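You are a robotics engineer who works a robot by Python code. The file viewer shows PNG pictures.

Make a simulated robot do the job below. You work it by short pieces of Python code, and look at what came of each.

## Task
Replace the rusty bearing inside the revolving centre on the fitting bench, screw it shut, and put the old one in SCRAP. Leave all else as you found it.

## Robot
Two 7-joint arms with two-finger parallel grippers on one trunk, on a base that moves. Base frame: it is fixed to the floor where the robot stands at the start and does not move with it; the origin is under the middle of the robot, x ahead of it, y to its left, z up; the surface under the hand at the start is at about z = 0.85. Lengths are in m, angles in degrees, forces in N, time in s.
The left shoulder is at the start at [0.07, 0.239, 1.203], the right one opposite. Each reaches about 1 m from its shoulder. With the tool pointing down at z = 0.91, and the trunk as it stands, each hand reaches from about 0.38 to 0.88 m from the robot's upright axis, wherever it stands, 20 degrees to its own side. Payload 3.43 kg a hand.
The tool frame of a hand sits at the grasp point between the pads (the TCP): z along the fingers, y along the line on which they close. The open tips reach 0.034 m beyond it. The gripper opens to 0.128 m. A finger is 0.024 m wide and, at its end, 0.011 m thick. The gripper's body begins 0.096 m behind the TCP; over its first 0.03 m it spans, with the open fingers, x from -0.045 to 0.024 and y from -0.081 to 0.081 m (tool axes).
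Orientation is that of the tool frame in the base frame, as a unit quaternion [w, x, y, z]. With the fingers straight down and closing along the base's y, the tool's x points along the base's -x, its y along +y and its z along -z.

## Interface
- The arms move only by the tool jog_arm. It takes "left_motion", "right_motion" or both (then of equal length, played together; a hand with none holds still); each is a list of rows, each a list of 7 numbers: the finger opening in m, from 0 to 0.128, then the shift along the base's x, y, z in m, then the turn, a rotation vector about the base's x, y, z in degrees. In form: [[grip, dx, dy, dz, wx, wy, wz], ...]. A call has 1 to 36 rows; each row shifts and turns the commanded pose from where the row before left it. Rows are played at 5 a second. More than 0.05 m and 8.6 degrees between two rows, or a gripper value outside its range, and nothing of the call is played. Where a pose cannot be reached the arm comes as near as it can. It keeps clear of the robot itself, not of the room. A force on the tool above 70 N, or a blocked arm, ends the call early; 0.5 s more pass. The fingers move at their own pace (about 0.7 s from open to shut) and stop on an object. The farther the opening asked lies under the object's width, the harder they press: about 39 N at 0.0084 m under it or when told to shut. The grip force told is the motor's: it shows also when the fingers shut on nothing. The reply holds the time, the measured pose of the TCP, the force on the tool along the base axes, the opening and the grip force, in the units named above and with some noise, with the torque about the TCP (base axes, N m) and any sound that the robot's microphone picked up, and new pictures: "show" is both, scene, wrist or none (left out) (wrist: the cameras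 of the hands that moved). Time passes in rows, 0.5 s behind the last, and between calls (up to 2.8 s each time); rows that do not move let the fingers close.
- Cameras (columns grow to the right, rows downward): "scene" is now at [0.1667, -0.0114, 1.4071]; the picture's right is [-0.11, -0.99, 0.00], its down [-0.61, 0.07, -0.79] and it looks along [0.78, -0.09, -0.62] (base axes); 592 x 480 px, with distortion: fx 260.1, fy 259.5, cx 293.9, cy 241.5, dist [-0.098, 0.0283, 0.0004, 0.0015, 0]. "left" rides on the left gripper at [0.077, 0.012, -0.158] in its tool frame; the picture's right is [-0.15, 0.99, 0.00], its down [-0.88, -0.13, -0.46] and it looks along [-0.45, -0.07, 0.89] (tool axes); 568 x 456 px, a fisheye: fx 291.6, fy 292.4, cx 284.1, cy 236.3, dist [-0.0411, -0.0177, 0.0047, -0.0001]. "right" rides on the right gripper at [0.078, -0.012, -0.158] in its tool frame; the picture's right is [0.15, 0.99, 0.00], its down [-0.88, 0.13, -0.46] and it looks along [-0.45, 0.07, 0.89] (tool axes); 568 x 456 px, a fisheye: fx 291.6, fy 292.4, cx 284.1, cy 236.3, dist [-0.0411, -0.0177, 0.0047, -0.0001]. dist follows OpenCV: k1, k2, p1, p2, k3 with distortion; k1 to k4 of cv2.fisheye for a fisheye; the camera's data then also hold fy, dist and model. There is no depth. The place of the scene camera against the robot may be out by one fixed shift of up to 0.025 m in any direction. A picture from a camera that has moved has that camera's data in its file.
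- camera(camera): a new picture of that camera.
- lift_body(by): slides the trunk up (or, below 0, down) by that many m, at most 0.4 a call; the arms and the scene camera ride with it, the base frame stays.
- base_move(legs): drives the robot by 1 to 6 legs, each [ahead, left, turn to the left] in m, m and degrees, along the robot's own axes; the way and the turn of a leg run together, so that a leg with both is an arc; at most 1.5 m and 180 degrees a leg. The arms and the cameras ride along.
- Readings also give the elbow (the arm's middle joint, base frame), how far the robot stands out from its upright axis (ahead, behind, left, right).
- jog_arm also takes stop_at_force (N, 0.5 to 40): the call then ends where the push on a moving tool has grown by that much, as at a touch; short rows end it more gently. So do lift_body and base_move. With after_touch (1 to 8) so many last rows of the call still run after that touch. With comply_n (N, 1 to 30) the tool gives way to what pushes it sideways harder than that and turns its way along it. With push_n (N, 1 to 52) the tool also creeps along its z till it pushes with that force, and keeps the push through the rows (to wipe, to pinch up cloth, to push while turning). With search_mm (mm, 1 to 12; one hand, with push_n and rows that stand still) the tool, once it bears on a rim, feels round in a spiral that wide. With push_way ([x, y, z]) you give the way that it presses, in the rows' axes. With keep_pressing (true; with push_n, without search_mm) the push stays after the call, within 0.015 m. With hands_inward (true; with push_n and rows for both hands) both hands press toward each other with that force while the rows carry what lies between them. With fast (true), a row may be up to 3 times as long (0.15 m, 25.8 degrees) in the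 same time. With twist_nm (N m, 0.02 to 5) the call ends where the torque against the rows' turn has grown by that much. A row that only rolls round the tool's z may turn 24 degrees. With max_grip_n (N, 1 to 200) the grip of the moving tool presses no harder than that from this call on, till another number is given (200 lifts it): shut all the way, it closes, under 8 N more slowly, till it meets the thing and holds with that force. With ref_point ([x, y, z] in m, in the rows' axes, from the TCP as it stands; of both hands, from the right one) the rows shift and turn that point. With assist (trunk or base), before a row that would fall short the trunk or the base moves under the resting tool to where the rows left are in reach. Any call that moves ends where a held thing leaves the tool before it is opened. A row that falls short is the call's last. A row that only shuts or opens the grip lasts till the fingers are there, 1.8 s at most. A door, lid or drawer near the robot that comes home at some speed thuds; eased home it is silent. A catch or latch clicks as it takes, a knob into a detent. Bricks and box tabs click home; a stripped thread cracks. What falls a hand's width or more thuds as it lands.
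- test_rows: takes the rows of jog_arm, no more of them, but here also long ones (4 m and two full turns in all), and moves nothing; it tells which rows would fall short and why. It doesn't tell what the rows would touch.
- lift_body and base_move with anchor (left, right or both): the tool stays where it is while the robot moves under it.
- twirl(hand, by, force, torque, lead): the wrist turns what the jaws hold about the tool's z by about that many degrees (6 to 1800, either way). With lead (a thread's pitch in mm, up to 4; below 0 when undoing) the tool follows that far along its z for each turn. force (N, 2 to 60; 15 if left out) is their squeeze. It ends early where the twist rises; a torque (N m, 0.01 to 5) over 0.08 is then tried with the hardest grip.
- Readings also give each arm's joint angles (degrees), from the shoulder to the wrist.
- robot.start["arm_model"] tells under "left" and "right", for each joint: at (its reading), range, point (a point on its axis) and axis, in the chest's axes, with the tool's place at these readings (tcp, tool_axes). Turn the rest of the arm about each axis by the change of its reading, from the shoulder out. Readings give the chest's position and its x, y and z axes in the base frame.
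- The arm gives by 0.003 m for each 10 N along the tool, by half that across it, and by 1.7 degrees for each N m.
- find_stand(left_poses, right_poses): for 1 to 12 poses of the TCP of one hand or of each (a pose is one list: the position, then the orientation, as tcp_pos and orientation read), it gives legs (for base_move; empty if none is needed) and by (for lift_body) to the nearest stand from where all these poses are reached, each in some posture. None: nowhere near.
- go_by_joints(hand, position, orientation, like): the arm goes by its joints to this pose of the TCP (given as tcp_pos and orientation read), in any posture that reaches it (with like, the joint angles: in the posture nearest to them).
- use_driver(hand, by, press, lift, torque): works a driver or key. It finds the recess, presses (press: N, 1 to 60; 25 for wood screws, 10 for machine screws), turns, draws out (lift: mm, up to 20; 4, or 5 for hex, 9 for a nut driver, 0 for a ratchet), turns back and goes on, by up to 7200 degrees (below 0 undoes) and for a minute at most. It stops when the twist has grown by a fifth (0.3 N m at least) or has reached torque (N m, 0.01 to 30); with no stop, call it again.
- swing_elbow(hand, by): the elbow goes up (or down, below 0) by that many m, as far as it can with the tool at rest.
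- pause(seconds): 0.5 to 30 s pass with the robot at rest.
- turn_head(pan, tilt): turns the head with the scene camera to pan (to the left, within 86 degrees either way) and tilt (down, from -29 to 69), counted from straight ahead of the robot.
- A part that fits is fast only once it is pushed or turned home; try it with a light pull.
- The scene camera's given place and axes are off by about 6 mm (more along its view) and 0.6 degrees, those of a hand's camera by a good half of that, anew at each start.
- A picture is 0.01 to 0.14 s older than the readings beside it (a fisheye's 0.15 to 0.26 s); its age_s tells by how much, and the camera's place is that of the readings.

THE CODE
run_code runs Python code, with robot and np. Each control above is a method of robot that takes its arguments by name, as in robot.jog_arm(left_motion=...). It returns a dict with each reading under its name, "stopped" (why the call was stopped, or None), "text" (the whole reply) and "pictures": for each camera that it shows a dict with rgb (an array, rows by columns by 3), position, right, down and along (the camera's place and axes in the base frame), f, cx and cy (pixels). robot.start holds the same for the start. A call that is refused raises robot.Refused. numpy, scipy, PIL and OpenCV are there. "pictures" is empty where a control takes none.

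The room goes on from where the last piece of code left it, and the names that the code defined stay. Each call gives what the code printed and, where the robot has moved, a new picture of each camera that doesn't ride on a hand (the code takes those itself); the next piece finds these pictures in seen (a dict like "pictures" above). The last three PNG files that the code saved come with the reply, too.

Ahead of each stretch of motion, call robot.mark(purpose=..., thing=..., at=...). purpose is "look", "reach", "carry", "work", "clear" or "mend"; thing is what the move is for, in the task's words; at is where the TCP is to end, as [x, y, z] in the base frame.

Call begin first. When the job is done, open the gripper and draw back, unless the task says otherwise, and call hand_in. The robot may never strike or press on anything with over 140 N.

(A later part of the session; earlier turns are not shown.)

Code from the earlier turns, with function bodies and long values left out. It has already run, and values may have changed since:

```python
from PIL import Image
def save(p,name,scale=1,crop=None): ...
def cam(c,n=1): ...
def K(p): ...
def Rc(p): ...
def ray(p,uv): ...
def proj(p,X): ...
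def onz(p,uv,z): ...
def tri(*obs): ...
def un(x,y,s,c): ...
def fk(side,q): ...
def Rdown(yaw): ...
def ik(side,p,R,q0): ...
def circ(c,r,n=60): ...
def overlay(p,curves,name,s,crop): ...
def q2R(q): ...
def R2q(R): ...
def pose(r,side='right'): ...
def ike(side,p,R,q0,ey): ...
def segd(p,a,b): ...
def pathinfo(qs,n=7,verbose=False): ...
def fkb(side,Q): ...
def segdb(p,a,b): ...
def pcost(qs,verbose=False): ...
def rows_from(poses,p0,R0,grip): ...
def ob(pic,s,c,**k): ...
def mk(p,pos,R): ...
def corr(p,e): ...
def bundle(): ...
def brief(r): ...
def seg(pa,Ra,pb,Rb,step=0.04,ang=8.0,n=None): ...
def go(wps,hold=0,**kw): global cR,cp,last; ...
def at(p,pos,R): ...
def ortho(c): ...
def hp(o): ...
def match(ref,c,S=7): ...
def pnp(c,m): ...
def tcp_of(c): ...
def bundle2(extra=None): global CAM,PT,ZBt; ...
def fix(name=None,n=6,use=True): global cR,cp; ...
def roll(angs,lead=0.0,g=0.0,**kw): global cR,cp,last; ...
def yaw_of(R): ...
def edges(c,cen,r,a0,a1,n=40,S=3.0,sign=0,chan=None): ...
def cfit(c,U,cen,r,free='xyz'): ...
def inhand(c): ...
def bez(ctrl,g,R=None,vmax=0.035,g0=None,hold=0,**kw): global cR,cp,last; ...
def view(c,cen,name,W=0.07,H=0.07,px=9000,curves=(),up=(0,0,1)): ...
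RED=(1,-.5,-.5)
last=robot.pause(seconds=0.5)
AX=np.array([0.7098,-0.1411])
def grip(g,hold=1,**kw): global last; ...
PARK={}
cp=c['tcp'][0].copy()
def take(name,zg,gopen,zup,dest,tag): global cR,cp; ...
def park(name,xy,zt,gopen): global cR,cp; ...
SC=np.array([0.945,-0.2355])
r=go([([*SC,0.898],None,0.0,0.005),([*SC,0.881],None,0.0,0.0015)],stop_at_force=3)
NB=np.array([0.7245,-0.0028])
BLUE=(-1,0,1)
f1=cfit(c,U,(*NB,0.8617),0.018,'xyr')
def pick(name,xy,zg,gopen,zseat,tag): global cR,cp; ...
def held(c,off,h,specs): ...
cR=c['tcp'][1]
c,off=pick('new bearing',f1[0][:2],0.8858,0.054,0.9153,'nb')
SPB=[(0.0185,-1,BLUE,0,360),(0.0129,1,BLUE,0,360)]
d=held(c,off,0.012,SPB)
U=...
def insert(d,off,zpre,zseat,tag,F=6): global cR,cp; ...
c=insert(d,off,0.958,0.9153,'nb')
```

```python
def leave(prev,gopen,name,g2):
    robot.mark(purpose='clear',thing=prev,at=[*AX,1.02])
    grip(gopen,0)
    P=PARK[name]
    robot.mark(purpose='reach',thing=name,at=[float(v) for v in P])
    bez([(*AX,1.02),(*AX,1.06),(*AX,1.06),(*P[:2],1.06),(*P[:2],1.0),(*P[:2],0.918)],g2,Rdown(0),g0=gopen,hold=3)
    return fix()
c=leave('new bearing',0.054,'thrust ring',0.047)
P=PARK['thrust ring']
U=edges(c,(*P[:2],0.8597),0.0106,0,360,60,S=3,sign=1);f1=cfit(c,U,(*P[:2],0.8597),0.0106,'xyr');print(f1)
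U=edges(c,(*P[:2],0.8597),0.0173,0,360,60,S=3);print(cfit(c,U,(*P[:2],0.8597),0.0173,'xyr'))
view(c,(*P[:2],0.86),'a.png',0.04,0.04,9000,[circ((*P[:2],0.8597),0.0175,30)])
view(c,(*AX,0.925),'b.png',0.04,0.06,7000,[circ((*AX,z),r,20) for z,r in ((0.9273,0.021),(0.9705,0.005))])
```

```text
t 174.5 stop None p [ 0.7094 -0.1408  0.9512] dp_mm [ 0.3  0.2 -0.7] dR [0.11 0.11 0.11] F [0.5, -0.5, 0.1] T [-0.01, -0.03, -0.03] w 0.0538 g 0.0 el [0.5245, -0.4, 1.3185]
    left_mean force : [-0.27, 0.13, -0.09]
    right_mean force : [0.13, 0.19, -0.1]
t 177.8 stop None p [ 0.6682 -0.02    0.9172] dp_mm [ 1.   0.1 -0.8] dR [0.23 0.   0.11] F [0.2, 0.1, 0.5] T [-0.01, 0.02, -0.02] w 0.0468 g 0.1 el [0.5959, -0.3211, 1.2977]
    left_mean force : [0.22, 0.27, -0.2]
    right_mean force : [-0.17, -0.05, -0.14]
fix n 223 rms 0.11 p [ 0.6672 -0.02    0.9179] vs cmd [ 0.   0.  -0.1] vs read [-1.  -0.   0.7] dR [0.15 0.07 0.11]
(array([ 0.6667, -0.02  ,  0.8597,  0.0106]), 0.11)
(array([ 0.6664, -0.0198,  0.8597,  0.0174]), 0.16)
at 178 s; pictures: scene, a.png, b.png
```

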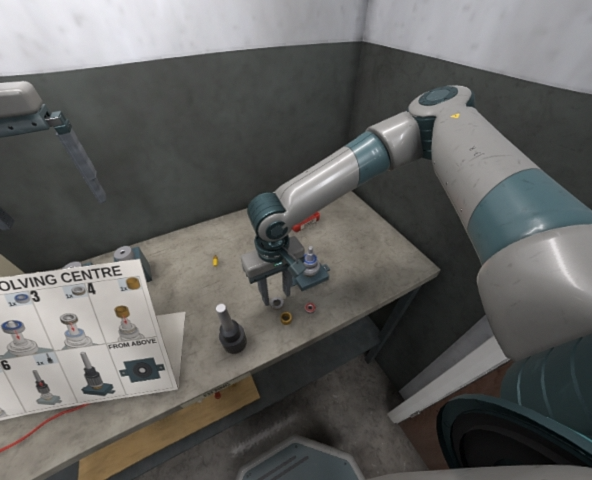

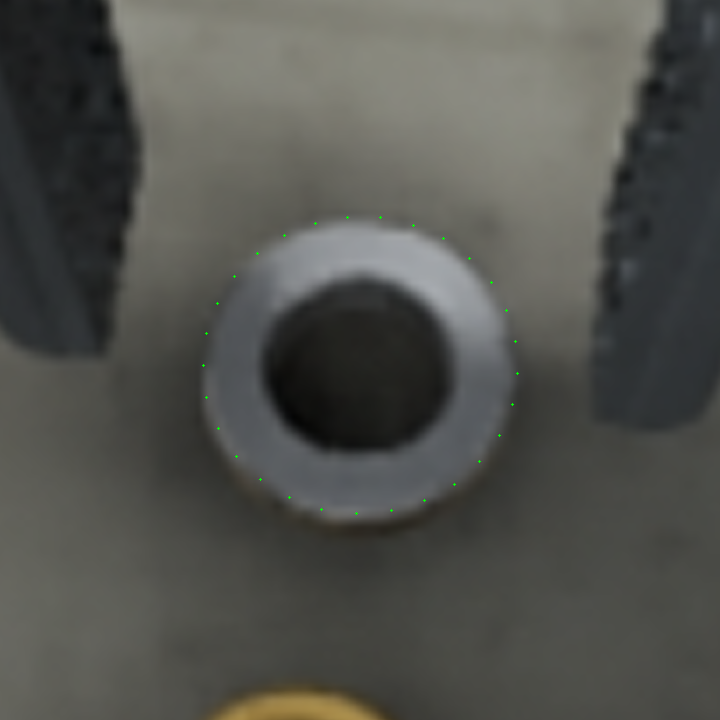

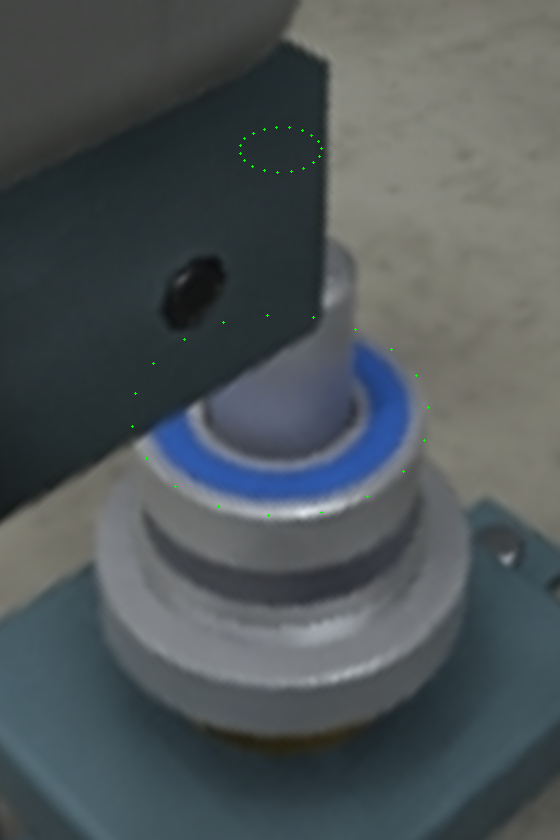

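```python
cR=c['tcp'][1];xy=np.array([0.6666,-0.0200])
c,off=pick('thrust ring',xy,0.8860,0.047,0.9273,'th');print(off,(xy-CAM['thp']['tcp'][0][:2])*1e3)
SPT=[(0.0106,1,None,0,360),(0.0173,0,None,-100,100)]
held(CAM['thp'],off,0.010,SPT);d=held(c,off,0.010,SPT)
held(CAM['thu'],0.9639-0.9273,0.010,SPT)
view(c,(*AX,0.98),'a.png',0.05,0.05,9000)
```

```text
t 179.5 stop None p [ 0.6675 -0.0191  0.885 ] dp_mm [ 0.9  0.9 -1. ] dR [0.23 0.   0.  ] F [0.0, 0.2, 1.0] T [-0.02, 0.02, 0.01] w 0.0468 g 0.1 el [0.6012, -0.3184, 1.2762]
    left_mean force : [0.16, 0.1, 0.19]
    right_mean force : [0.4, -0.05, 0.07]
fix n 169 rms 0.13 p [ 0.6662 -0.0203  0.8857] vs cmd [-0.4 -0.3 -0.3] vs read [-1.3 -1.2  0.7] dR [0.15 0.06 0.09]
t 180.5 stop None p [ 0.6675 -0.019   0.8852] dp_mm [ 1.3  1.3 -0.5] dR [0.23 0.   0.  ] F [-0.2, -1.1, -1.2] T [-0.01, 0.0, 0.0] w 0.0332 g 39.4 el [0.6012, -0.3184, 1.2762]
    left_mean force : [0.06, -0.25, 0.06]
    right_mean force : [0.02, -0.14, -0.15]
fix n 175 rms 0.13 p [ 0.6666 -0.0197  0.8858] vs cmd [0.4 0.6 0.1] vs read [-0.9 -0.7  0.6] dR [0.14 0.03 0.07]
t 183.5 stop None p [ 0.7091 -0.1432  1.0141] dp_mm [-0.7 -2.1 -0. ] dR [-0.23  0.   -0.11] F [0.3, 0.0, -0.3] T [0.02, -0.02, -0.03] w 0.0332 g 39.0 el [0.5146, -0.4072, 1.3449]
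    left_mean force : [-0.3, -0.26, 0.0]
    right_mean force : [0.32, -0.25, -0.33]
fix n 348 rms 0.1 p [ 0.7087 -0.1439  1.0144] vs cmd [-1.1 -2.8  0.3] vs read [-0.4 -0.7  0.3] dR [-0.18  0.12  0.06]
0.03612914106386689 [ 0.0335 -0.3141]
  held [  0.45   0.08 973.87  10.53] 0.2
  held [  0.02  -0.18 973.87  17.2 ] 0.18
  held [  0.04   0.11 973.87  10.29] 0.43
  held [  0.49  -0.01 973.87  17.06] 0.32
  held [ -0.71   0.19 973.4   10.48] 0.26
  held [ -0.6    0.05 973.4   17.03] 0.2
at 184 s; pictures: scene, a.png
```

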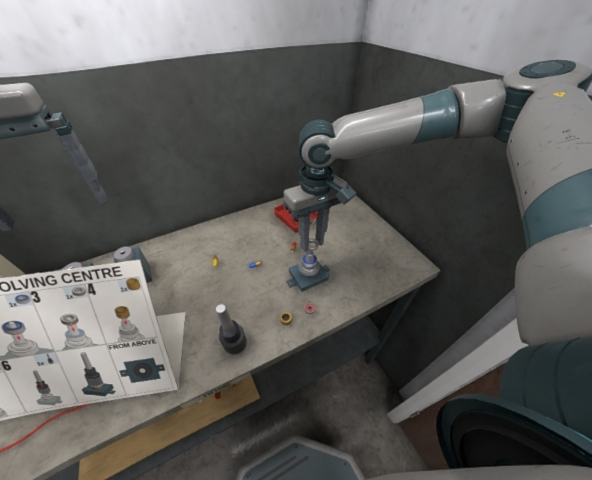

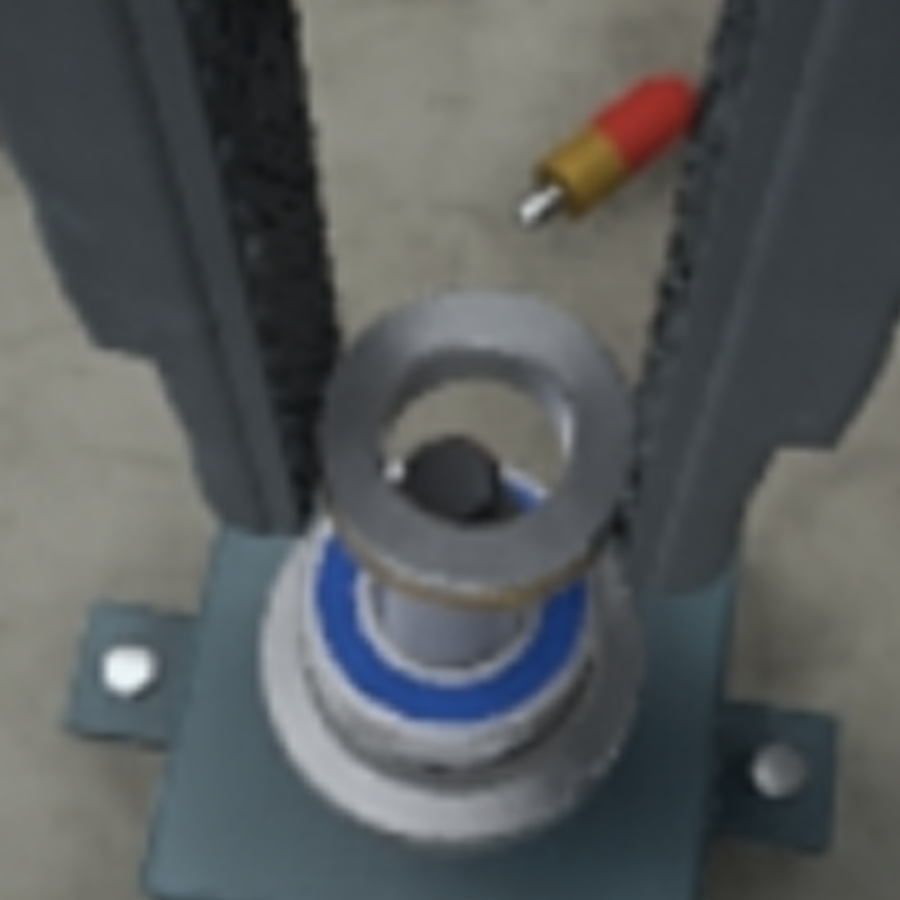

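```python
c=insert(np.array([0.0002,0]),off,0.958,0.9273,'th');held(c,off,0.010,SPT)
```

```text
t 184.8 stop None p [ 0.7106 -0.1396  0.9933] dp_mm [ 0.9  1.4 -0.8] dR [-0.11 -0.11 -0.11] F [0.5, 0.0, -0.5] T [0.0, -0.02, 0.0] w 0.0332 g 39.0 el [0.5183, -0.4032, 1.3386]
    left_mean force : [0.12, 0.02, 0.09]
    right_mean force : [-0.11, -0.12, -0.58]
fix n 339 rms 0.08 p [ 0.7098 -0.1397  0.9935] vs cmd [ 0.2  1.3 -0.6] vs read [-0.8 -0.1  0.2] dR [-0.11  0.07  0.03]
   off mm [0.2  1.35]
t 187.2 stop stopped in row 9 (right hand): the force on the tool changed by as much as was asked; the commanded pose now lies on the row's line, as far along as the tool got p [ 0.7087 -0.1417  0.9866] dp_mm [-0.9 -0.7 28.2] dR [-0.23  0.   -0.11] F [-0.2, -0.4, -0.4] T [-0.02, 0.03, -0.01] w 0.0332 g 39.0 el [0.5235, -0.4, 1.3354]
    stopped in row 9 (right hand) : the force on the tool changed by as much as was asked; the commanded pose now lies on the row's line, as far along as the tool got
fix n 327 rms 0.07 p [ 0.7098 -0.1408  0.9862] vs cmd [ 1.1  0.9 -0.4] vs read [ 1.1  0.9 -0.4] dR [-0.16  0.24  0.08]
   bottom above seat mm 22.8 off [0.19 0.26]
  held [  0.4   -0.12 973.87  10.83] 0.16
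  held [  0.85  -0.18 973.87  16.99] 0.25
at 187 s; pictures: scene, a.png
```

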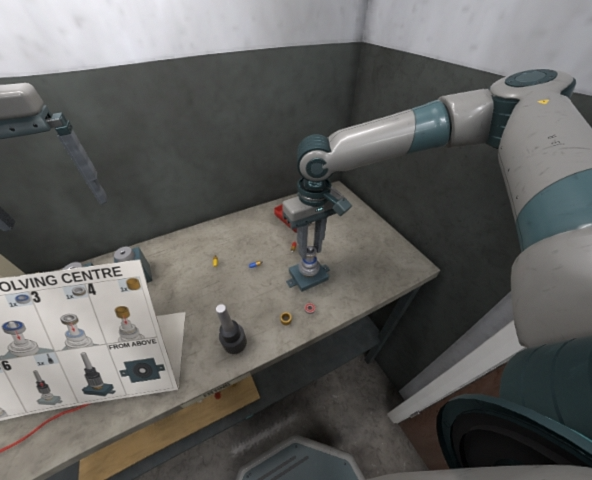

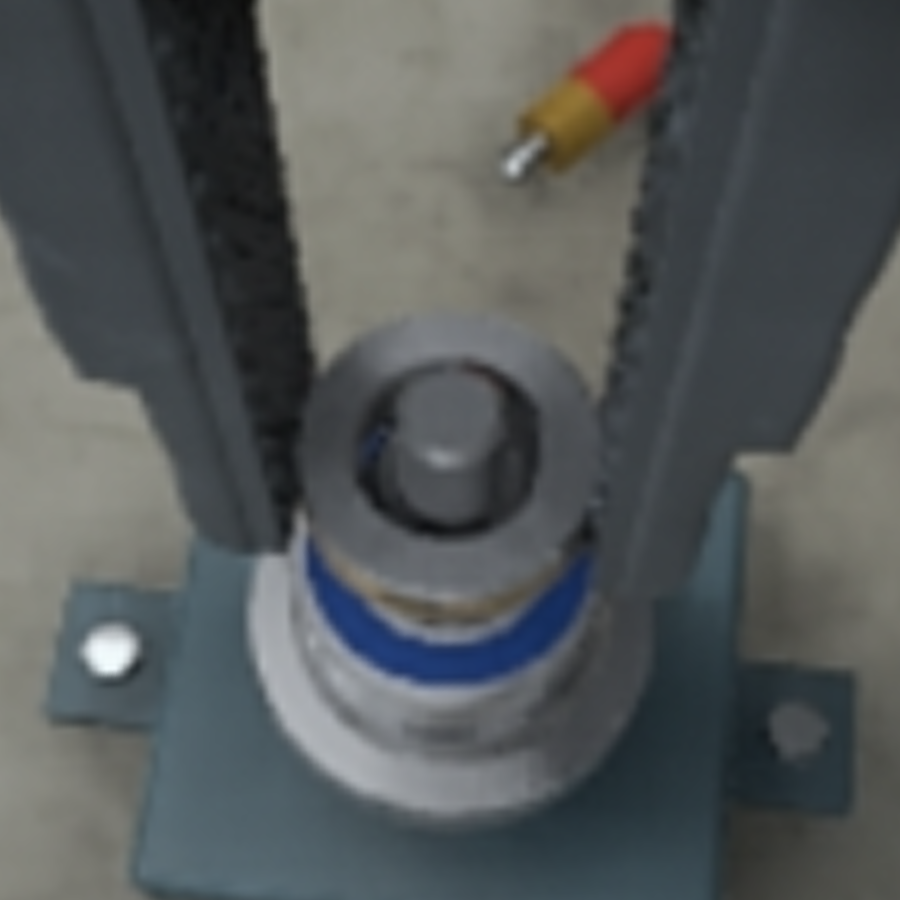

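```python
def finish(off,zseat,tag,dxy=(0,0),F=6):
    t=cp[:2]+dxy
    r=go([([*t,cp[2]-0.002],None,0.0,0.002),([*t,zseat+off+0.003],None,0.0,0.003),([*t,zseat+off-0.005],None,0.0,0.0012)],stop_at_force=F)
    c=fix(tag+'d');print('   bottom above seat mm',round((cp[2]-off-zseat)*1e3,2))
    view(c,(*AX,cp[2]-off+0.01),'a.png',0.05,0.05,9000);return c
c=finish(off,0.9273,'th',(-0.0003,0));held(c,off,0.010,SPT)
```

```text
t 190.8 stop stopped in row 15 (right hand): the force on the tool changed by as much as was asked; the commanded pose now lies on the row's line, as far along as the tool got p [ 0.71   -0.1408  0.9628] dp_mm [ 0.5 -0.   4.4] dR [-0.11  0.   -0.11] F [-0.7, -0.7, 0.9] T [0.01, 0.01, 0.0] w 0.0332 g 39.5 el [0.5259, -0.4021, 1.323]
    stopped in row 15 (right hand) : the force on the tool changed by as much as was asked; the commanded pose now lies on the row's line, as far along as the tool got
fix n 319 rms 0.09 p [ 0.7098 -0.1408  0.9636] vs cmd [-0.2 -0.   0.8] vs read [-0.2 -0.   0.8] dR [-0.13  0.17  0.07]
   bottom above seat mm 0.14
  held [ -0.89   0.13 973.87  10.37] 0.14
  held [  0.97  -0.19 973.87  16.91] 0.29
at 191 s; pictures: scene, a.png
```

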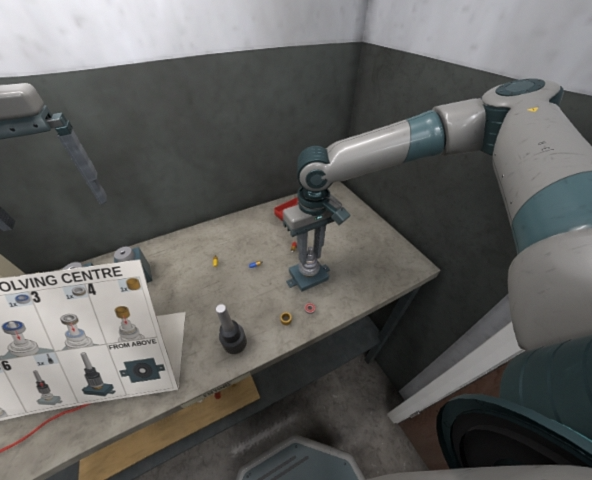

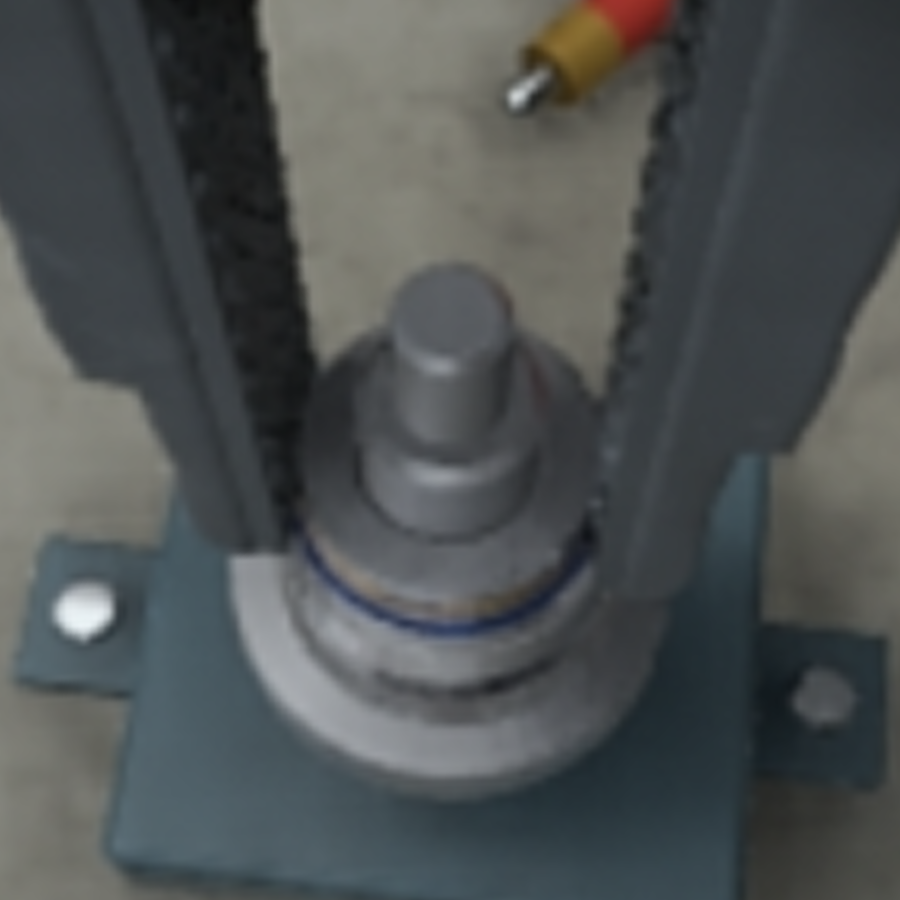

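```python
c=leave('thrust ring',0.047,'brass spacer',0.040)
P=PARK['brass spacer'];YEL=(.6,.4,-1)
SPS=[(0.0138,-1,YEL,-95,95),(0.0105,1,YEL,120,240)]
d0=held(CAM['spu'],0.9738-0.9373,0.018,SPS)
U=edges(c,(*P[:2],0.8677),0.0138,-95,95,60,S=3,sign=-1,chan=YEL);f1=cfit(c,U,(*P[:2],0.8677),0.0138,'xyr');print(f1,P)
assert np.abs(f1[0][:2]-P[:2]).max()<0.0015
xy=P[:2]+[0.0002,0];cR=c['tcp'][1]
c,off=pick('brass spacer',xy,0.8865,0.040,0.9373,'sp');print(off,(xy-CAM['spp']['tcp'][0][:2])*1e3)
held(CAM['spp'],off,0.018,SPS);d=held(c,off,0.018,SPS)
view(c,(*AX,0.98),'a.png',0.05,0.05,9000)
```

```text
t 191.4 stop None p [ 0.7096 -0.1406  0.9626] dp_mm [-0.2  0.2 -1. ] dR [-0.11  0.11 -0.11] F [0.6, -0.7, -0.3] T [0.03, 0.02, -0.01] w 0.0467 g 0.1 el [0.5259, -0.4021, 1.323]
    left_mean force : [-0.08, 0.04, 0.19]
    right_mean force : [-0.2, -0.46, -0.14]
t 194.9 stop None p [ 0.6159 -0.0208  0.9172] dp_mm [ 1.3 -0.2 -0.8] dR [-0.11 -0.11 -0.11] F [0.6, 0.1, -1.1] T [0.0, 0.0, 0.01] w 0.0399 g 0.0 el [0.5907, -0.3278, 1.292]
    left_mean force : [0.19, 0.05, -0.24]
    right_mean force : [-0.14, 0.2, -0.13]
fix n 186 rms 0.1 p [ 0.615  -0.0207  0.9183] vs cmd [ 0.4 -0.1  0.3] vs read [-0.9  0.1  1.1] dR [-0.17  0.05  0.05]
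  held [  0.86  -0.14 981.5   13.09] 0.1
  held [  1.55   0.07 981.5   11.6 ] 0.1
(array([ 0.6147, -0.0208,  0.8677,  0.0137]), 0.06) [ 0.6146 -0.0206  0.886 ]
t 196.4 stop None p [ 0.6152 -0.0197  0.8859] dp_mm [ 0.4  0.9 -0.6] dR [-0.23 -0.11 -0.11] F [0.4, 0.6, -0.2] T [-0.01, -0.01, 0.02] w 0.0399 g 0.1 el [0.5945, -0.3229, 1.2683]
    left_mean force : [0.11, 0.08, -0.19]
    right_mean force : [0.01, -0.07, -0.13]
fix n 153 rms 0.13 p [ 0.6152 -0.0203  0.8858] vs cmd [ 0.4  0.3 -0.7] vs read [-0.  -0.6 -0.1] dR [-0.17  0.02  0.06]
t 197.2 stop None p [ 0.6154 -0.0195  0.8859] dp_mm [0.2 0.8 0.1] dR [-0.11 -0.11 -0.11] F [-0.8, 0.7, 0.0] T [0.0, 0.0, 0.0] w 0.0261 g 39.0 el [0.5945, -0.3229, 1.2683]
    left_mean force : [-0.19, 0.23, 0.11]
    right_mean force : [0.08, 0.04, -0.62]
fix n 153 rms 0.14 p [ 0.6151 -0.02    0.8858] vs cmd [-0.   0.3  0. ] vs read [-0.3 -0.5 -0.1] dR [-0.16  0.09  0.06]
t 200.3 stop None p [ 0.7079 -0.141   1.0126] dp_mm [-1.9  0.1 -1.5] dR [ 0.   -0.23 -0.23] F [-0.4, 0.1, 0.0] T [0.04, 0.0, -0.01] w 0.0261 g 39.3 el [0.5135, -0.406, 1.3452]
    left_mean force : [-0.01, -0.26, -0.48]
    right_mean force : [-0.09, -0.05, -0.52]
fix n 357 rms 0.08 p [ 0.7083 -0.1409  1.0136] vs cmd [-1.5  0.2 -0.5] vs read [0.4 0.1 1. ] dR [-0.05 -0.04  0.02]
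0.0360935497091629 [-0.3977 -0.6027]
  held [  0.09  -0.08 981.91  13.47] 0.08
  held [ -0.56  -0.49 981.91  10.08] 0.05
  held [  0.13  -0.03 981.91  13.29] 0.1
  held [  0.61  -0.01 981.91  11.14] 0.07
at 200 s; pictures: scene, a.png
```

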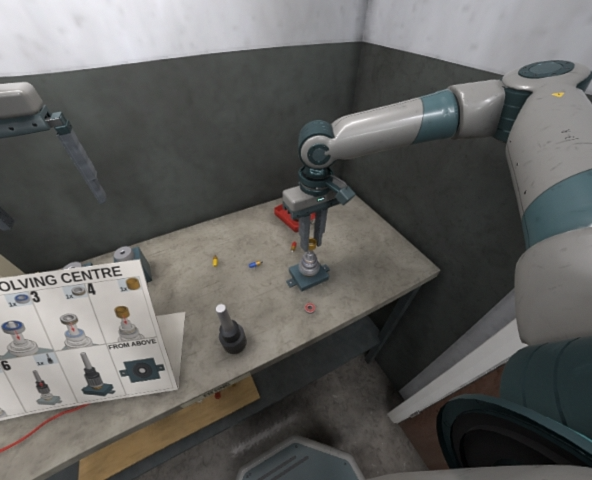

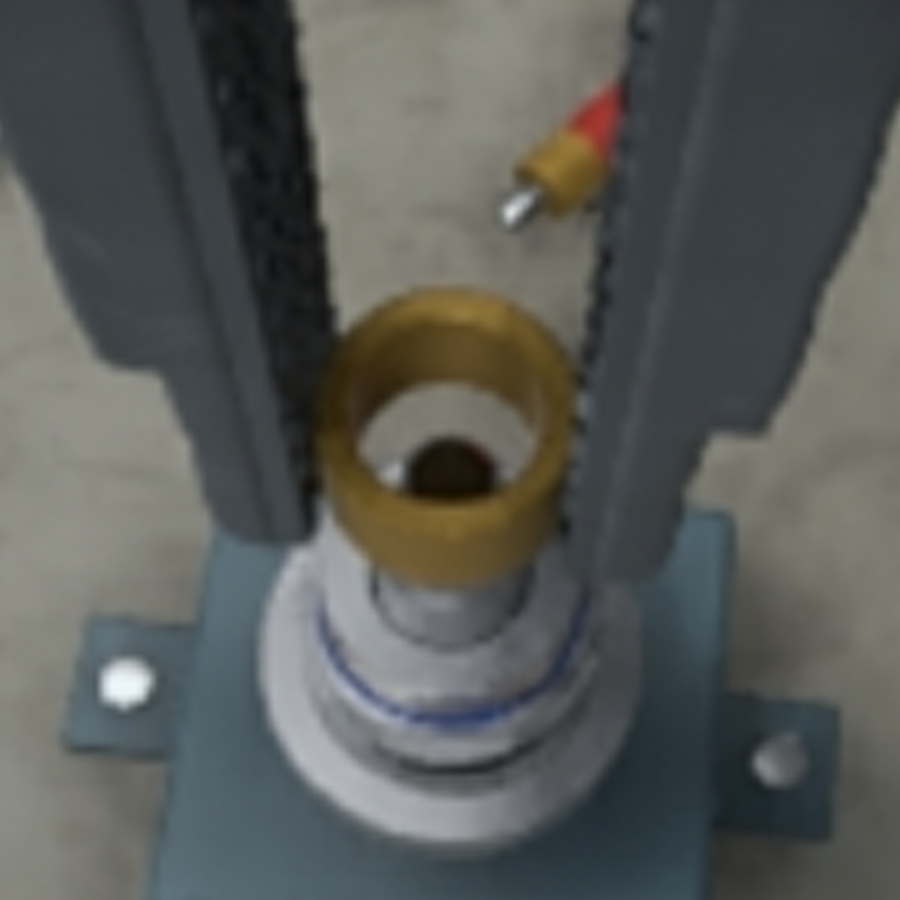

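```python
c=insert(np.array([-0.0003,0]),off,0.959,0.9373,'sp',F=8);held(c,off,0.018,SPS)
```

```text
t 201.6 stop None p [ 0.7115 -0.1396  0.9938] dp_mm [ 1.4  1.5 -1.3] dR [ 0.   -0.23 -0.23] F [1.0, 0.2, -1.3] T [0.02, 0.02, -0.02] w 0.0261 g 39.0 el [0.5208, -0.4012, 1.3364]
    left_mean force : [-0.13, -0.08, 0.01]
    right_mean force : [-0.03, -0.05, -0.74]
fix n 351 rms 0.08 p [ 0.7108 -0.1411  0.9946] vs cmd [ 0.7 -0.1 -0.5] vs read [-0.7 -1.5  0.8] dR [-0.04 -0.04  0.01]
   off mm [ 0.74 -0.06]
t 205.8 stop stopped in row 18 (right hand): the force on the tool changed by as much as was asked; the commanded pose now lies on the row's line, as far along as the tool got p [ 0.7112 -0.1411  0.9728] dp_mm [ 1.1 -0.   4.4] dR [ 0.   -0.11 -0.23] F [0.1, -0.7, 0.9] T [-0.04, 0.02, -0.01] w 0.0261 g 38.9 el [0.5248, -0.4004, 1.3263]
    stopped in row 18 (right hand) : the force on the tool changed by as much as was asked; the commanded pose now lies on the row's line, as far along as the tool got
fix n 341 rms 0.08 p [ 0.7101 -0.1409  0.9734] vs cmd [-1.1  0.2  0.6] vs read [-1.1  0.2  0.6] dR [-0.07  0.07  0.  ]
   bottom above seat mm 0.02 off [0.07 0.13]
  held [  1.17  -0.03 981.91  13.12] 0.32
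  held [ -0.06  -0.15 981.91  10.62] 0.05
at 206 s; pictures: scene, a.png
```

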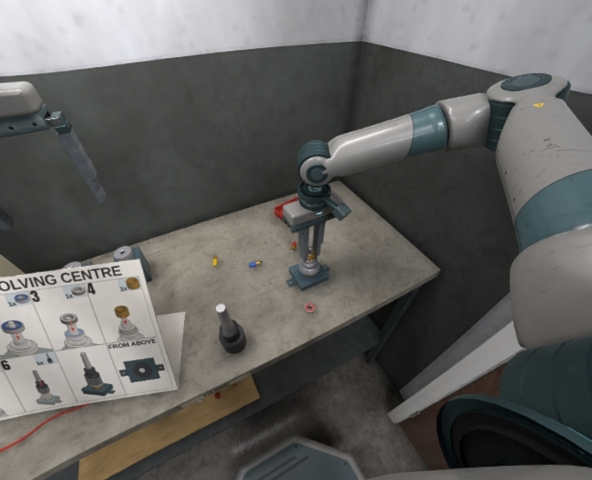

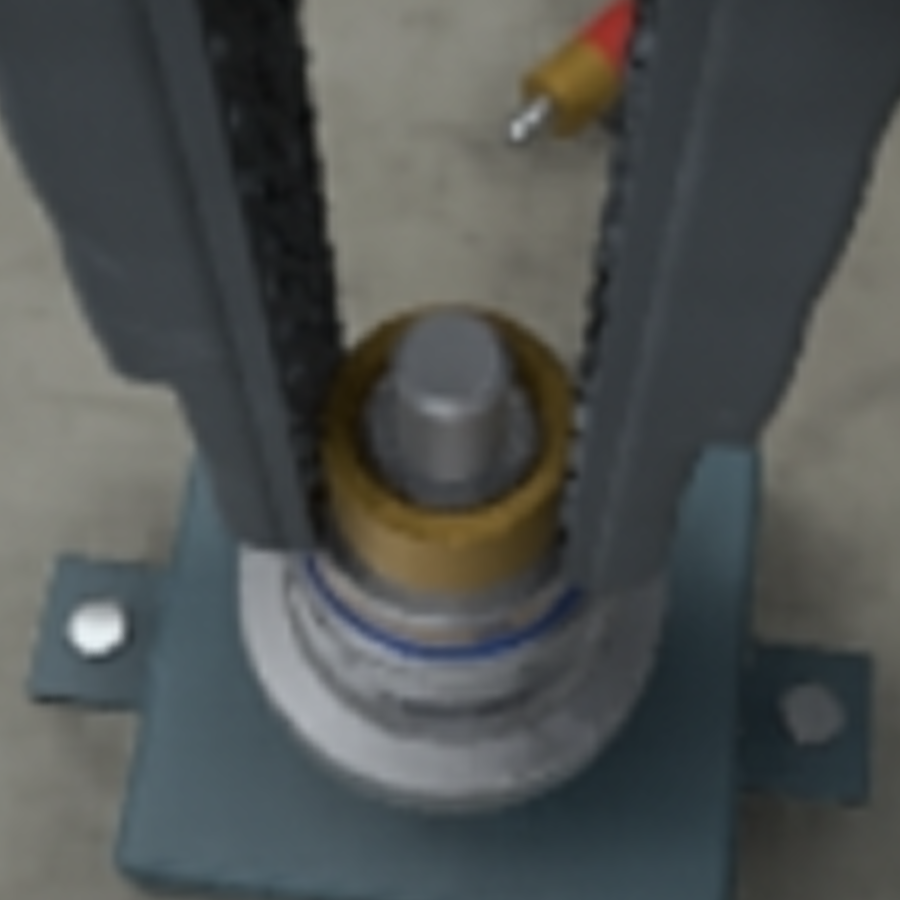

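```python
c=leave('brass spacer',0.040,'small red bearing',0.040)
P=PARK['small red bearing']
SPR=[(0.012,-1,RED,0,360),(0.0083,1,RED,0,360)]
d0=held(CAM['R21'],0.0354,0.008,SPR)
U=edges(c,(*P[:2],0.8577),0.012,0,360,60,S=3,sign=-1,chan=RED);f1=cfit(c,U,(*P[:2],0.8577),0.012,'xyr');print(f1,P)
assert np.abs(f1[0][:2]-P[:2]).max()<0.0015
xy=f1[0][:2];cR=c['tcp'][1]
c,off=pick('small red bearing',xy,0.8857,0.040,0.9553,'rd');print(off,(xy-CAM['rdp']['tcp'][0][:2])*1e3)
held(CAM['rdp'],off,0.008,SPR);d=held(c,off,0.008,SPR)
view(c,(*AX,0.98),'a.png',0.05,0.05,9000)
```

```text
t 206.4 stop None p [ 0.7114 -0.1413  0.9726] dp_mm [ 1.3 -0.4 -0.8] dR [ 0.   -0.11 -0.23] F [0.6, -1.5, 0.1] T [0.0, 0.01, 0.02] w 0.0399 g 0.0 el [0.5248, -0.4004, 1.3263]
    left_mean force : [0.15, 0.08, -0.05]
    right_mean force : [-0.49, -0.03, 0.37]
t 209.5 stop None p [ 0.6158 -0.0911  0.917 ] dp_mm [ 1.1 -0.4 -1. ] dR [ 0.   -0.11 -0.23] F [-0.5, 0.5, 0.7] T [0.01, -0.01, -0.02] w 0.0399 g 0.0 el [0.5366, -0.3912, 1.2922]
    left_mean force : [-0.07, -0.12, 0.03]
    right_mean force : [-0.1, 0.23, -0.06]
fix n 206 rms 0.1 p [ 0.6154 -0.0921  0.9183] vs cmd [ 0.7 -1.4  0.3] vs read [-0.4 -1.   1.3] dR [-0.03  0.06  0.02]
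  held [ -0.46  -0.08 972.6   12.08] 0.05
  held [ -0.45  -0.08 972.6    8.31] 0.07
(array([ 0.6143, -0.0907,  0.8577,  0.012 ]), 0.06) [ 0.6147 -0.0907  0.8851]
t 211.0 stop None p [ 0.6131 -0.0893  0.8861] dp_mm [-1.2  1.4  0.4] dR [ 0.   -0.11 -0.23] F [-0.4, 0.4, 0.3] T [0.01, -0.01, 0.0] w 0.0399 g 0.0 el [0.5401, -0.3872, 1.2734]
    left_mean force : [-0.11, -0.01, 0.14]
    right_mean force : [0.13, 0.22, -0.14]
fix n 166 rms 0.12 p [ 0.6128 -0.0896  0.8862] vs cmd [-1.5  1.   0.5] vs read [-0.3 -0.3  0.1] dR [-0.04  0.12  0.  ]
t 211.6 stop None p [ 0.6155 -0.0906  0.8844] dp_mm [ 1.2  0.1 -1.3] dR [ 0.   -0.11 -0.23] F [0.2, 0.0, -0.3] T [0.03, 0.02, -0.01] w 0.0399 g 0.0 el [0.5401, -0.3872, 1.2734]
t 212.3 stop None p [ 0.6156 -0.0905  0.8846] dp_mm [ 1.3  0.2 -1.1] dR [-0.23 -0.34 -0.11] F [-1.7, 0.1, 0.8] T [0.01, 0.03, 0.0] w 0.026 g 39.0 el [0.5401, -0.3872, 1.2734]
    left_mean force : [-0.03, 0.05, 0.4]
    right_mean force : [0.09, -0.42, 0.26]
fix n 175 rms 0.13 p [ 0.6145 -0.0904  0.8854] vs cmd [ 0.2  0.3 -0.3] vs read [-1.1  0.1  0.8] dR [-0.22 -0.33  0.03]
t 215.2 stop None p [ 0.7108 -0.1421  1.0118] dp_mm [ 1. -1. -2.] dR [ 0.11 -0.11 -0.23] F [0.1, 0.1, 0.1] T [-0.01, 0.01, 0.03] w 0.026 g 39.0 el [0.5163, -0.4078, 1.3393]
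    left_mean force : [0.17, -0.43, 0.2]
    right_mean force : [0.23, -0.21, -0.42]
fix n 376 rms 0.08 p [ 0.71   -0.1414  1.0129] vs cmd [ 0.2 -0.3 -0.9] vs read [-0.8  0.7  1.1] dR [ 0.16 -0.05 -0.03]
0.03576595618364631 [-0.2299 -0.3102]
  held [ -0.38  -0.13 972.23  12.07] 0.08
  held [ -0.26  -0.07 972.23   8.3 ] 0.07
  held [ -0.36  -0.08 972.23  12.08] 0.06
  held [ -0.29  -0.09 972.23   8.27] 0.06
at 215 s; pictures: scene, a.png
```

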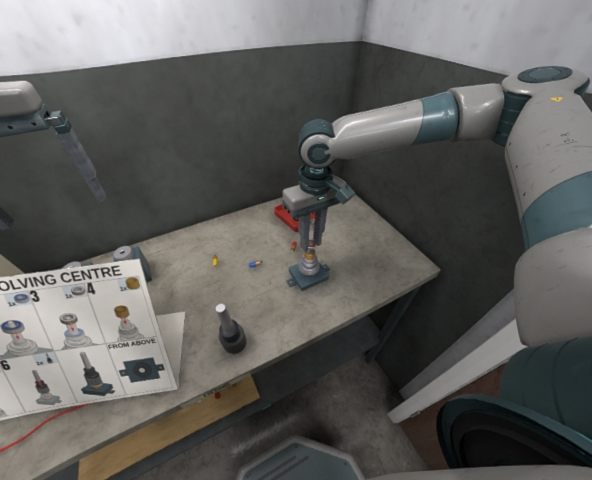

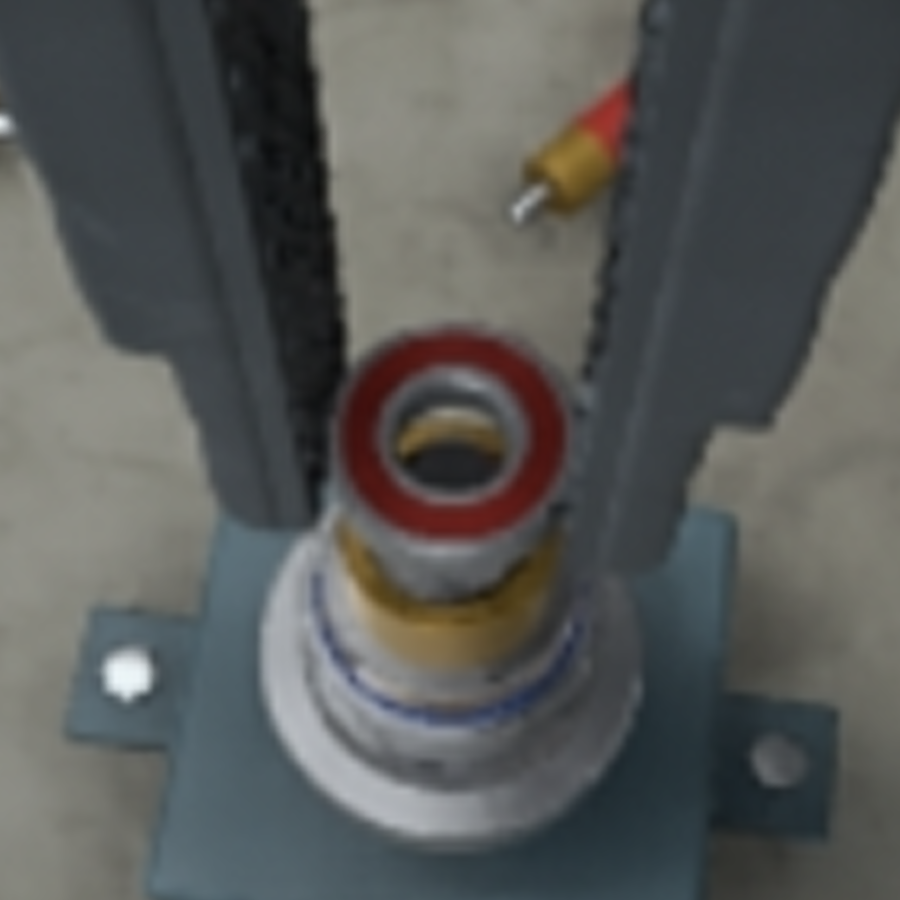

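```python
t=np.array([0.7100,-0.1411])
r=go([([*t,0.975+off],None,0.0,0.002),([*t,0.9553+off-0.005],None,0.0,0.0013)],stop_at_force=7)
c=fix('rdc');print((cp[2]-off-0.9553)*1e3);held(c,off,0.008,SPR)
view(c,(*AX,0.96),'a.png',0.05,0.05,9000)
```

```text
t 220.0 stop stopped in row 21 (right hand): the force on the tool changed by as much as was asked; the commanded pose now lies on the row's line, as far along as the tool got p [ 0.7104 -0.1428  0.9913] dp_mm [ 0.4 -1.7  5.2] dR [ 0.    0.   -0.23] F [-1.7, -0.9, 0.7] T [0.01, 0.05, 0.0] w 0.026 g 39.3 el [0.5193, -0.4023, 1.3296]
    stopped in row 21 (right hand) : the force on the tool changed by as much as was asked; the commanded pose now lies on the row's line, as far along as the tool got
fix n 364 rms 0.09 p [ 0.7105 -0.1412  0.9912] vs cmd [ 0.1  1.6 -0.1] vs read [ 0.1  1.6 -0.1] dR [ 0.04  0.08 -0.04]
0.09385254426241829
  held [ -0.36  -0.1  972.23  12.06] 0.07
  held [ -0.26  -0.08 972.23   8.26] 0.08
at 220 s; pictures: scene, a.png
```

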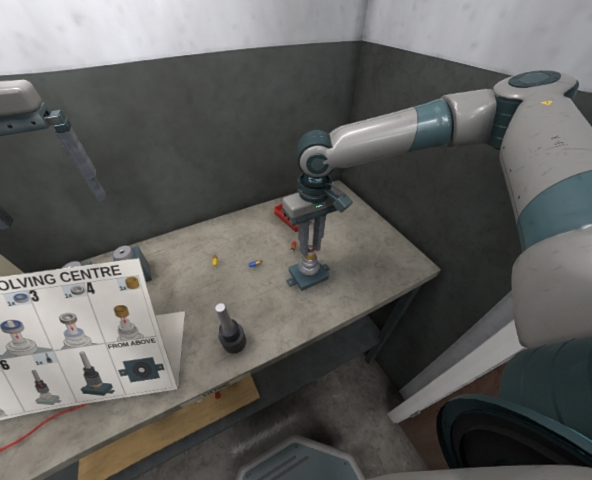

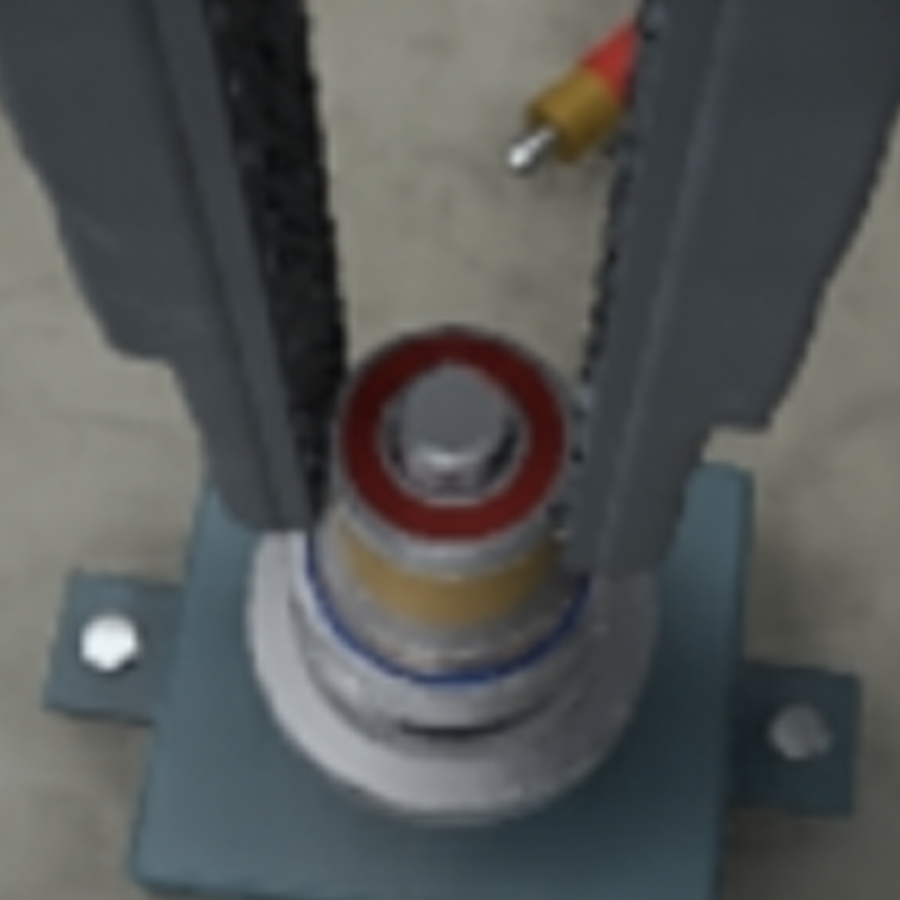

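```python
robot.mark(purpose='clear',thing='small red bearing',at=[*AX,1.03])
grip(0.044,0)
HX=np.array([0.6191,0.1154])
robot.mark(purpose='reach',thing='housing of the revolving centre',at=[*HX,0.934])
bez([(*AX,1.10),(0.68,-0.05,1.12),(*HX,1.13),(*HX,1.12),(*HX,1.06)],0.058,Rdown(0),g0=0.044,hold=2)
c=fix('R30')
U=edges(c,(*HX,1.015),0.0095,0,360);f1=cfit(c,U,(*HX,1.015),0.0095,'xyr');print(f1)
assert np.abs(f1[0][:2]-HX).max()<0.002
cR=c['tcp'][1]
bez([(*HX,0.934)],0.058,Rdown(0),vmax=0.025,hold=3)
c=fix('R31')
cs=[circ((*AX,z),r,30) for z,r in [(0.9273,.021),(0.9373,.0175),(0.9633,.014)]]
Image.fromarray(np.hstack([view(CAM['R16'],(*AX,0.925),None,0.04,0.055,8000,cs),view(c,(*AX,0.925),None,0.04,0.055,8000,cs)])).save('a.png')
```

```text
t 220.7 stop None p [ 0.7119 -0.1409  0.9897] dp_mm [ 1.4  0.3 -1.5] dR [-0.11 -0.34 -0.23] F [0.4, -0.1, -0.7] T [0.02, 0.01, -0.01] w 0.0443 g 0.0 el [0.5206, -0.403, 1.3306]
    left_mean force : [-0.17, -0.11, -0.11]
    right_mean force : [-0.6, -0.46, 0.0]
t 225.0 stop None p [0.6212 0.1155 1.0575] dp_mm [ 2.1  0.1 -2.5] dR [ 0.    0.11 -0.34] F [-0.1, -0.4, -0.3] T [-0.02, -0.01, 0.01] w 0.0577 g 0.1 el [0.6361, -0.2071, 1.4007]
    left_mean force : [-0.18, 0.1, 0.1]
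    right_mean force : [0.11, 0.2, -0.03]
fix n 342 rms 0.08 p [0.6192 0.116  1.0593] vs cmd [ 0.1  0.6 -0.7] vs read [-2.   0.5  1.8] dR [-0.04 -0.   -0.11]
(array([0.619 , 0.1154, 1.015 , 0.0091]), 0.14)
t 227.3 stop None p [0.6203 0.1153 0.9338] dp_mm [ 1.2 -0.1 -0.2] dR [-0.    0.11 -0.23] F [0.0, 0.4, -0.3] T [-0.01, 0.01, 0.0] w 0.0577 g 0.1 el [0.6544, -0.1876, 1.3148]
    left_mean force : [0.04, -0.03, -0.04]
    right_mean force : [0.58, 0.03, -0.43]
fix n 126 rms 0.1 p [0.6183 0.115  0.9356] vs cmd [-0.8 -0.4  1.6] vs read [-2.  -0.3  1.8] dR [-0.03  0.03 -0.1 ]
at 227 s; pictures: scene, a.png
```

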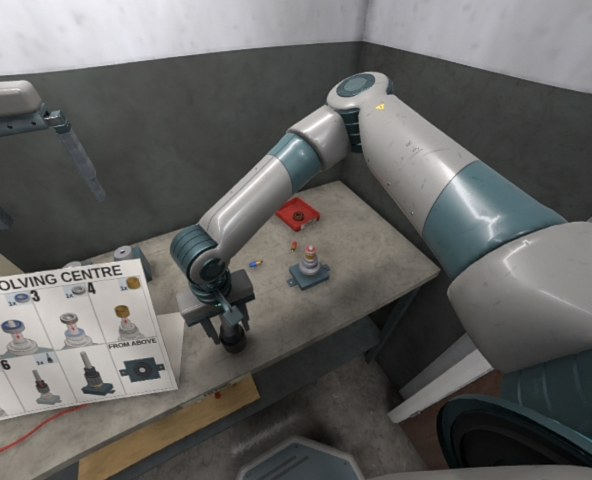

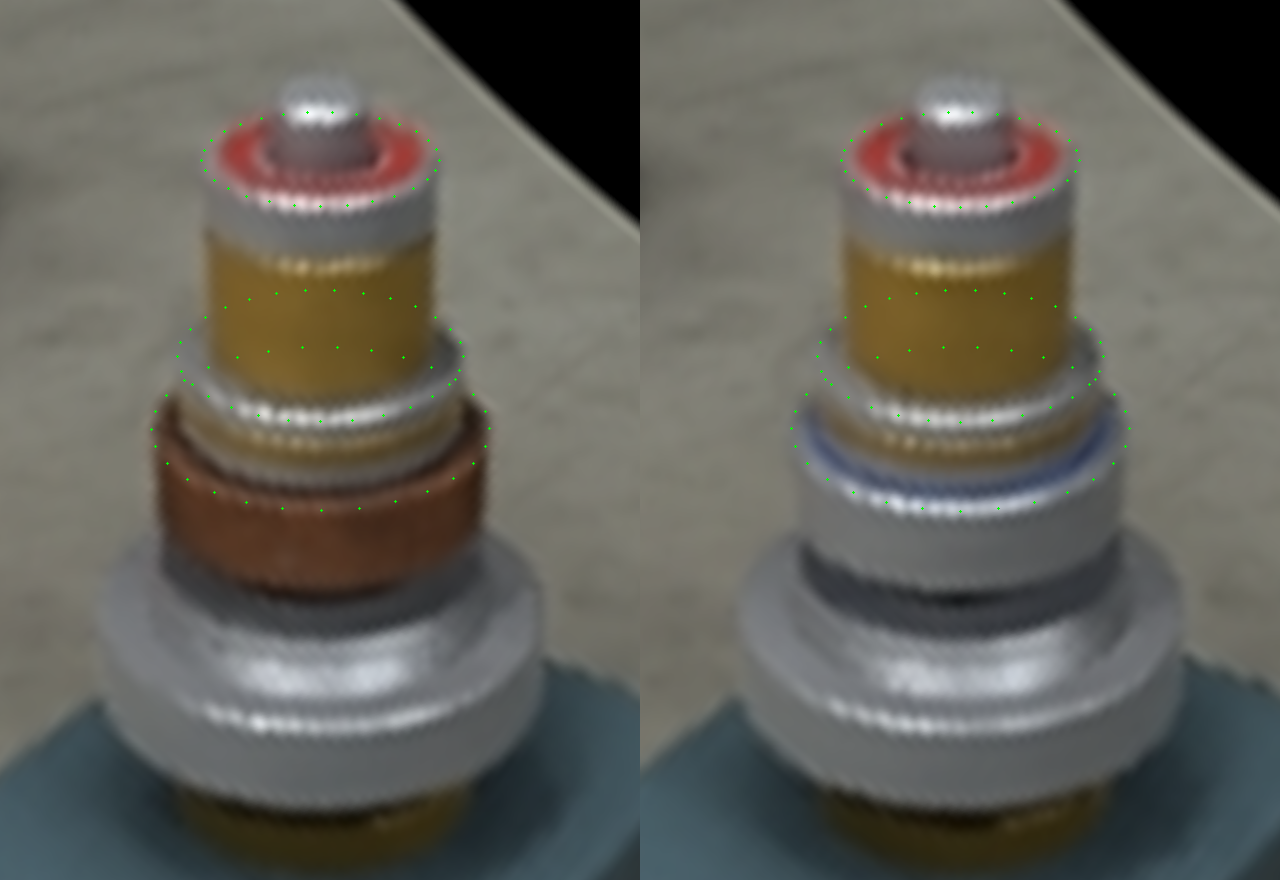

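```python
go([([*HX,0.9345],None,0.052,0.01)],hold=1)
grip(0.0)
c=fix('hp');offH=cp[2]-ZBt;print(offH)
def hin(c,dz):
    T=inhand(c);o=[]
    for z,rr in ((0,0.012),(-0.008,0.0205)):
        U=edges(T,(0,0,1.0+dz+z),rr,100,260);o.append(cfit(T,U,(0,0,1.0+dz+z),rr,'xy')[0][:2]*1e3)
    print('  in hand',np.round(o,2).tolist())
hin(CAM['R12'],0);hin(c,0.0844-offH)
robot.mark(purpose='carry',thing='housing of the revolving centre',at=[*AX,0.9057+offH])
bez([(*HX,1.06),(0.65,0.03,1.10),(*AX,1.11),(*AX,0.985+offH)],0.0,Rdown(179.0),hold=2)
c=fix('ha');hin(c,0.0844-offH);print(last['right_joint angles'])
save(cam('left',4),'c.png',8,(0,110,150,230))
```

```text
t 227.9 stop None p [0.6194 0.1161 0.9324] dp_mm [ 0.3  0.7 -2.1] dR [-0.    0.11 -0.23] F [-0.9, 0.6, 0.9] T [0.02, 0.02, 0.0] w 0.0518 g 0.2 el [0.6572, -0.1891, 1.3108]
t 228.6 stop None p [0.6195 0.116  0.9323] dp_mm [ 0.4  0.6 -2.2] dR [-0.   -0.11 -0.23] F [1.1, 1.6, 0.1] T [0.0, 0.07, -0.02] w 0.0415 g 39.3 el [0.6572, -0.1891, 1.3108]
    left_mean force : [0.16, -0.1, -0.05]
    right_mean force : [-0.29, 0.46, 0.07]
fix n 124 rms 0.1 p [0.6188 0.1156 0.9338] vs cmd [-0.3  0.2 -0.7] vs read [-0.7 -0.4  1.5] dR [-0.1  -0.09 -0.11]
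0.08413137067725762
  in hand [[0.15, 0.05], [0.28, -0.28]]
  in hand [[0.31, 0.02], [0.32, -0.11]]
t 236.7 stop None p [ 0.71   -0.1414  1.0686] dp_mm [ 0.2 -0.3 -0.5] dR [-0.23  0.35 -0.38] F [0.3, -0.1, -7.5] T [-0.01, 0.02, 0.0] w 0.0415 g 39.2 el [0.509, -0.4075, 1.3507]
    left_mean force : [-0.26, 0.14, 0.04]
    right_mean force : [0.26, 0.02, -7.93]
fix n 378 rms 0.08 p [ 0.7103 -0.1426  1.0687] vs cmd [ 0.5 -1.5 -0.4] vs read [ 0.3 -1.2  0.1] dR [ 0.02  0.25 -0.14]
  in hand [[0.41, 0.09], [0.34, 0.1]]
[106.5, 54.4, -107.7, 115.7, 96.8, -82.3, -119.4]
at 237 s; pictures: scene, c.png
```

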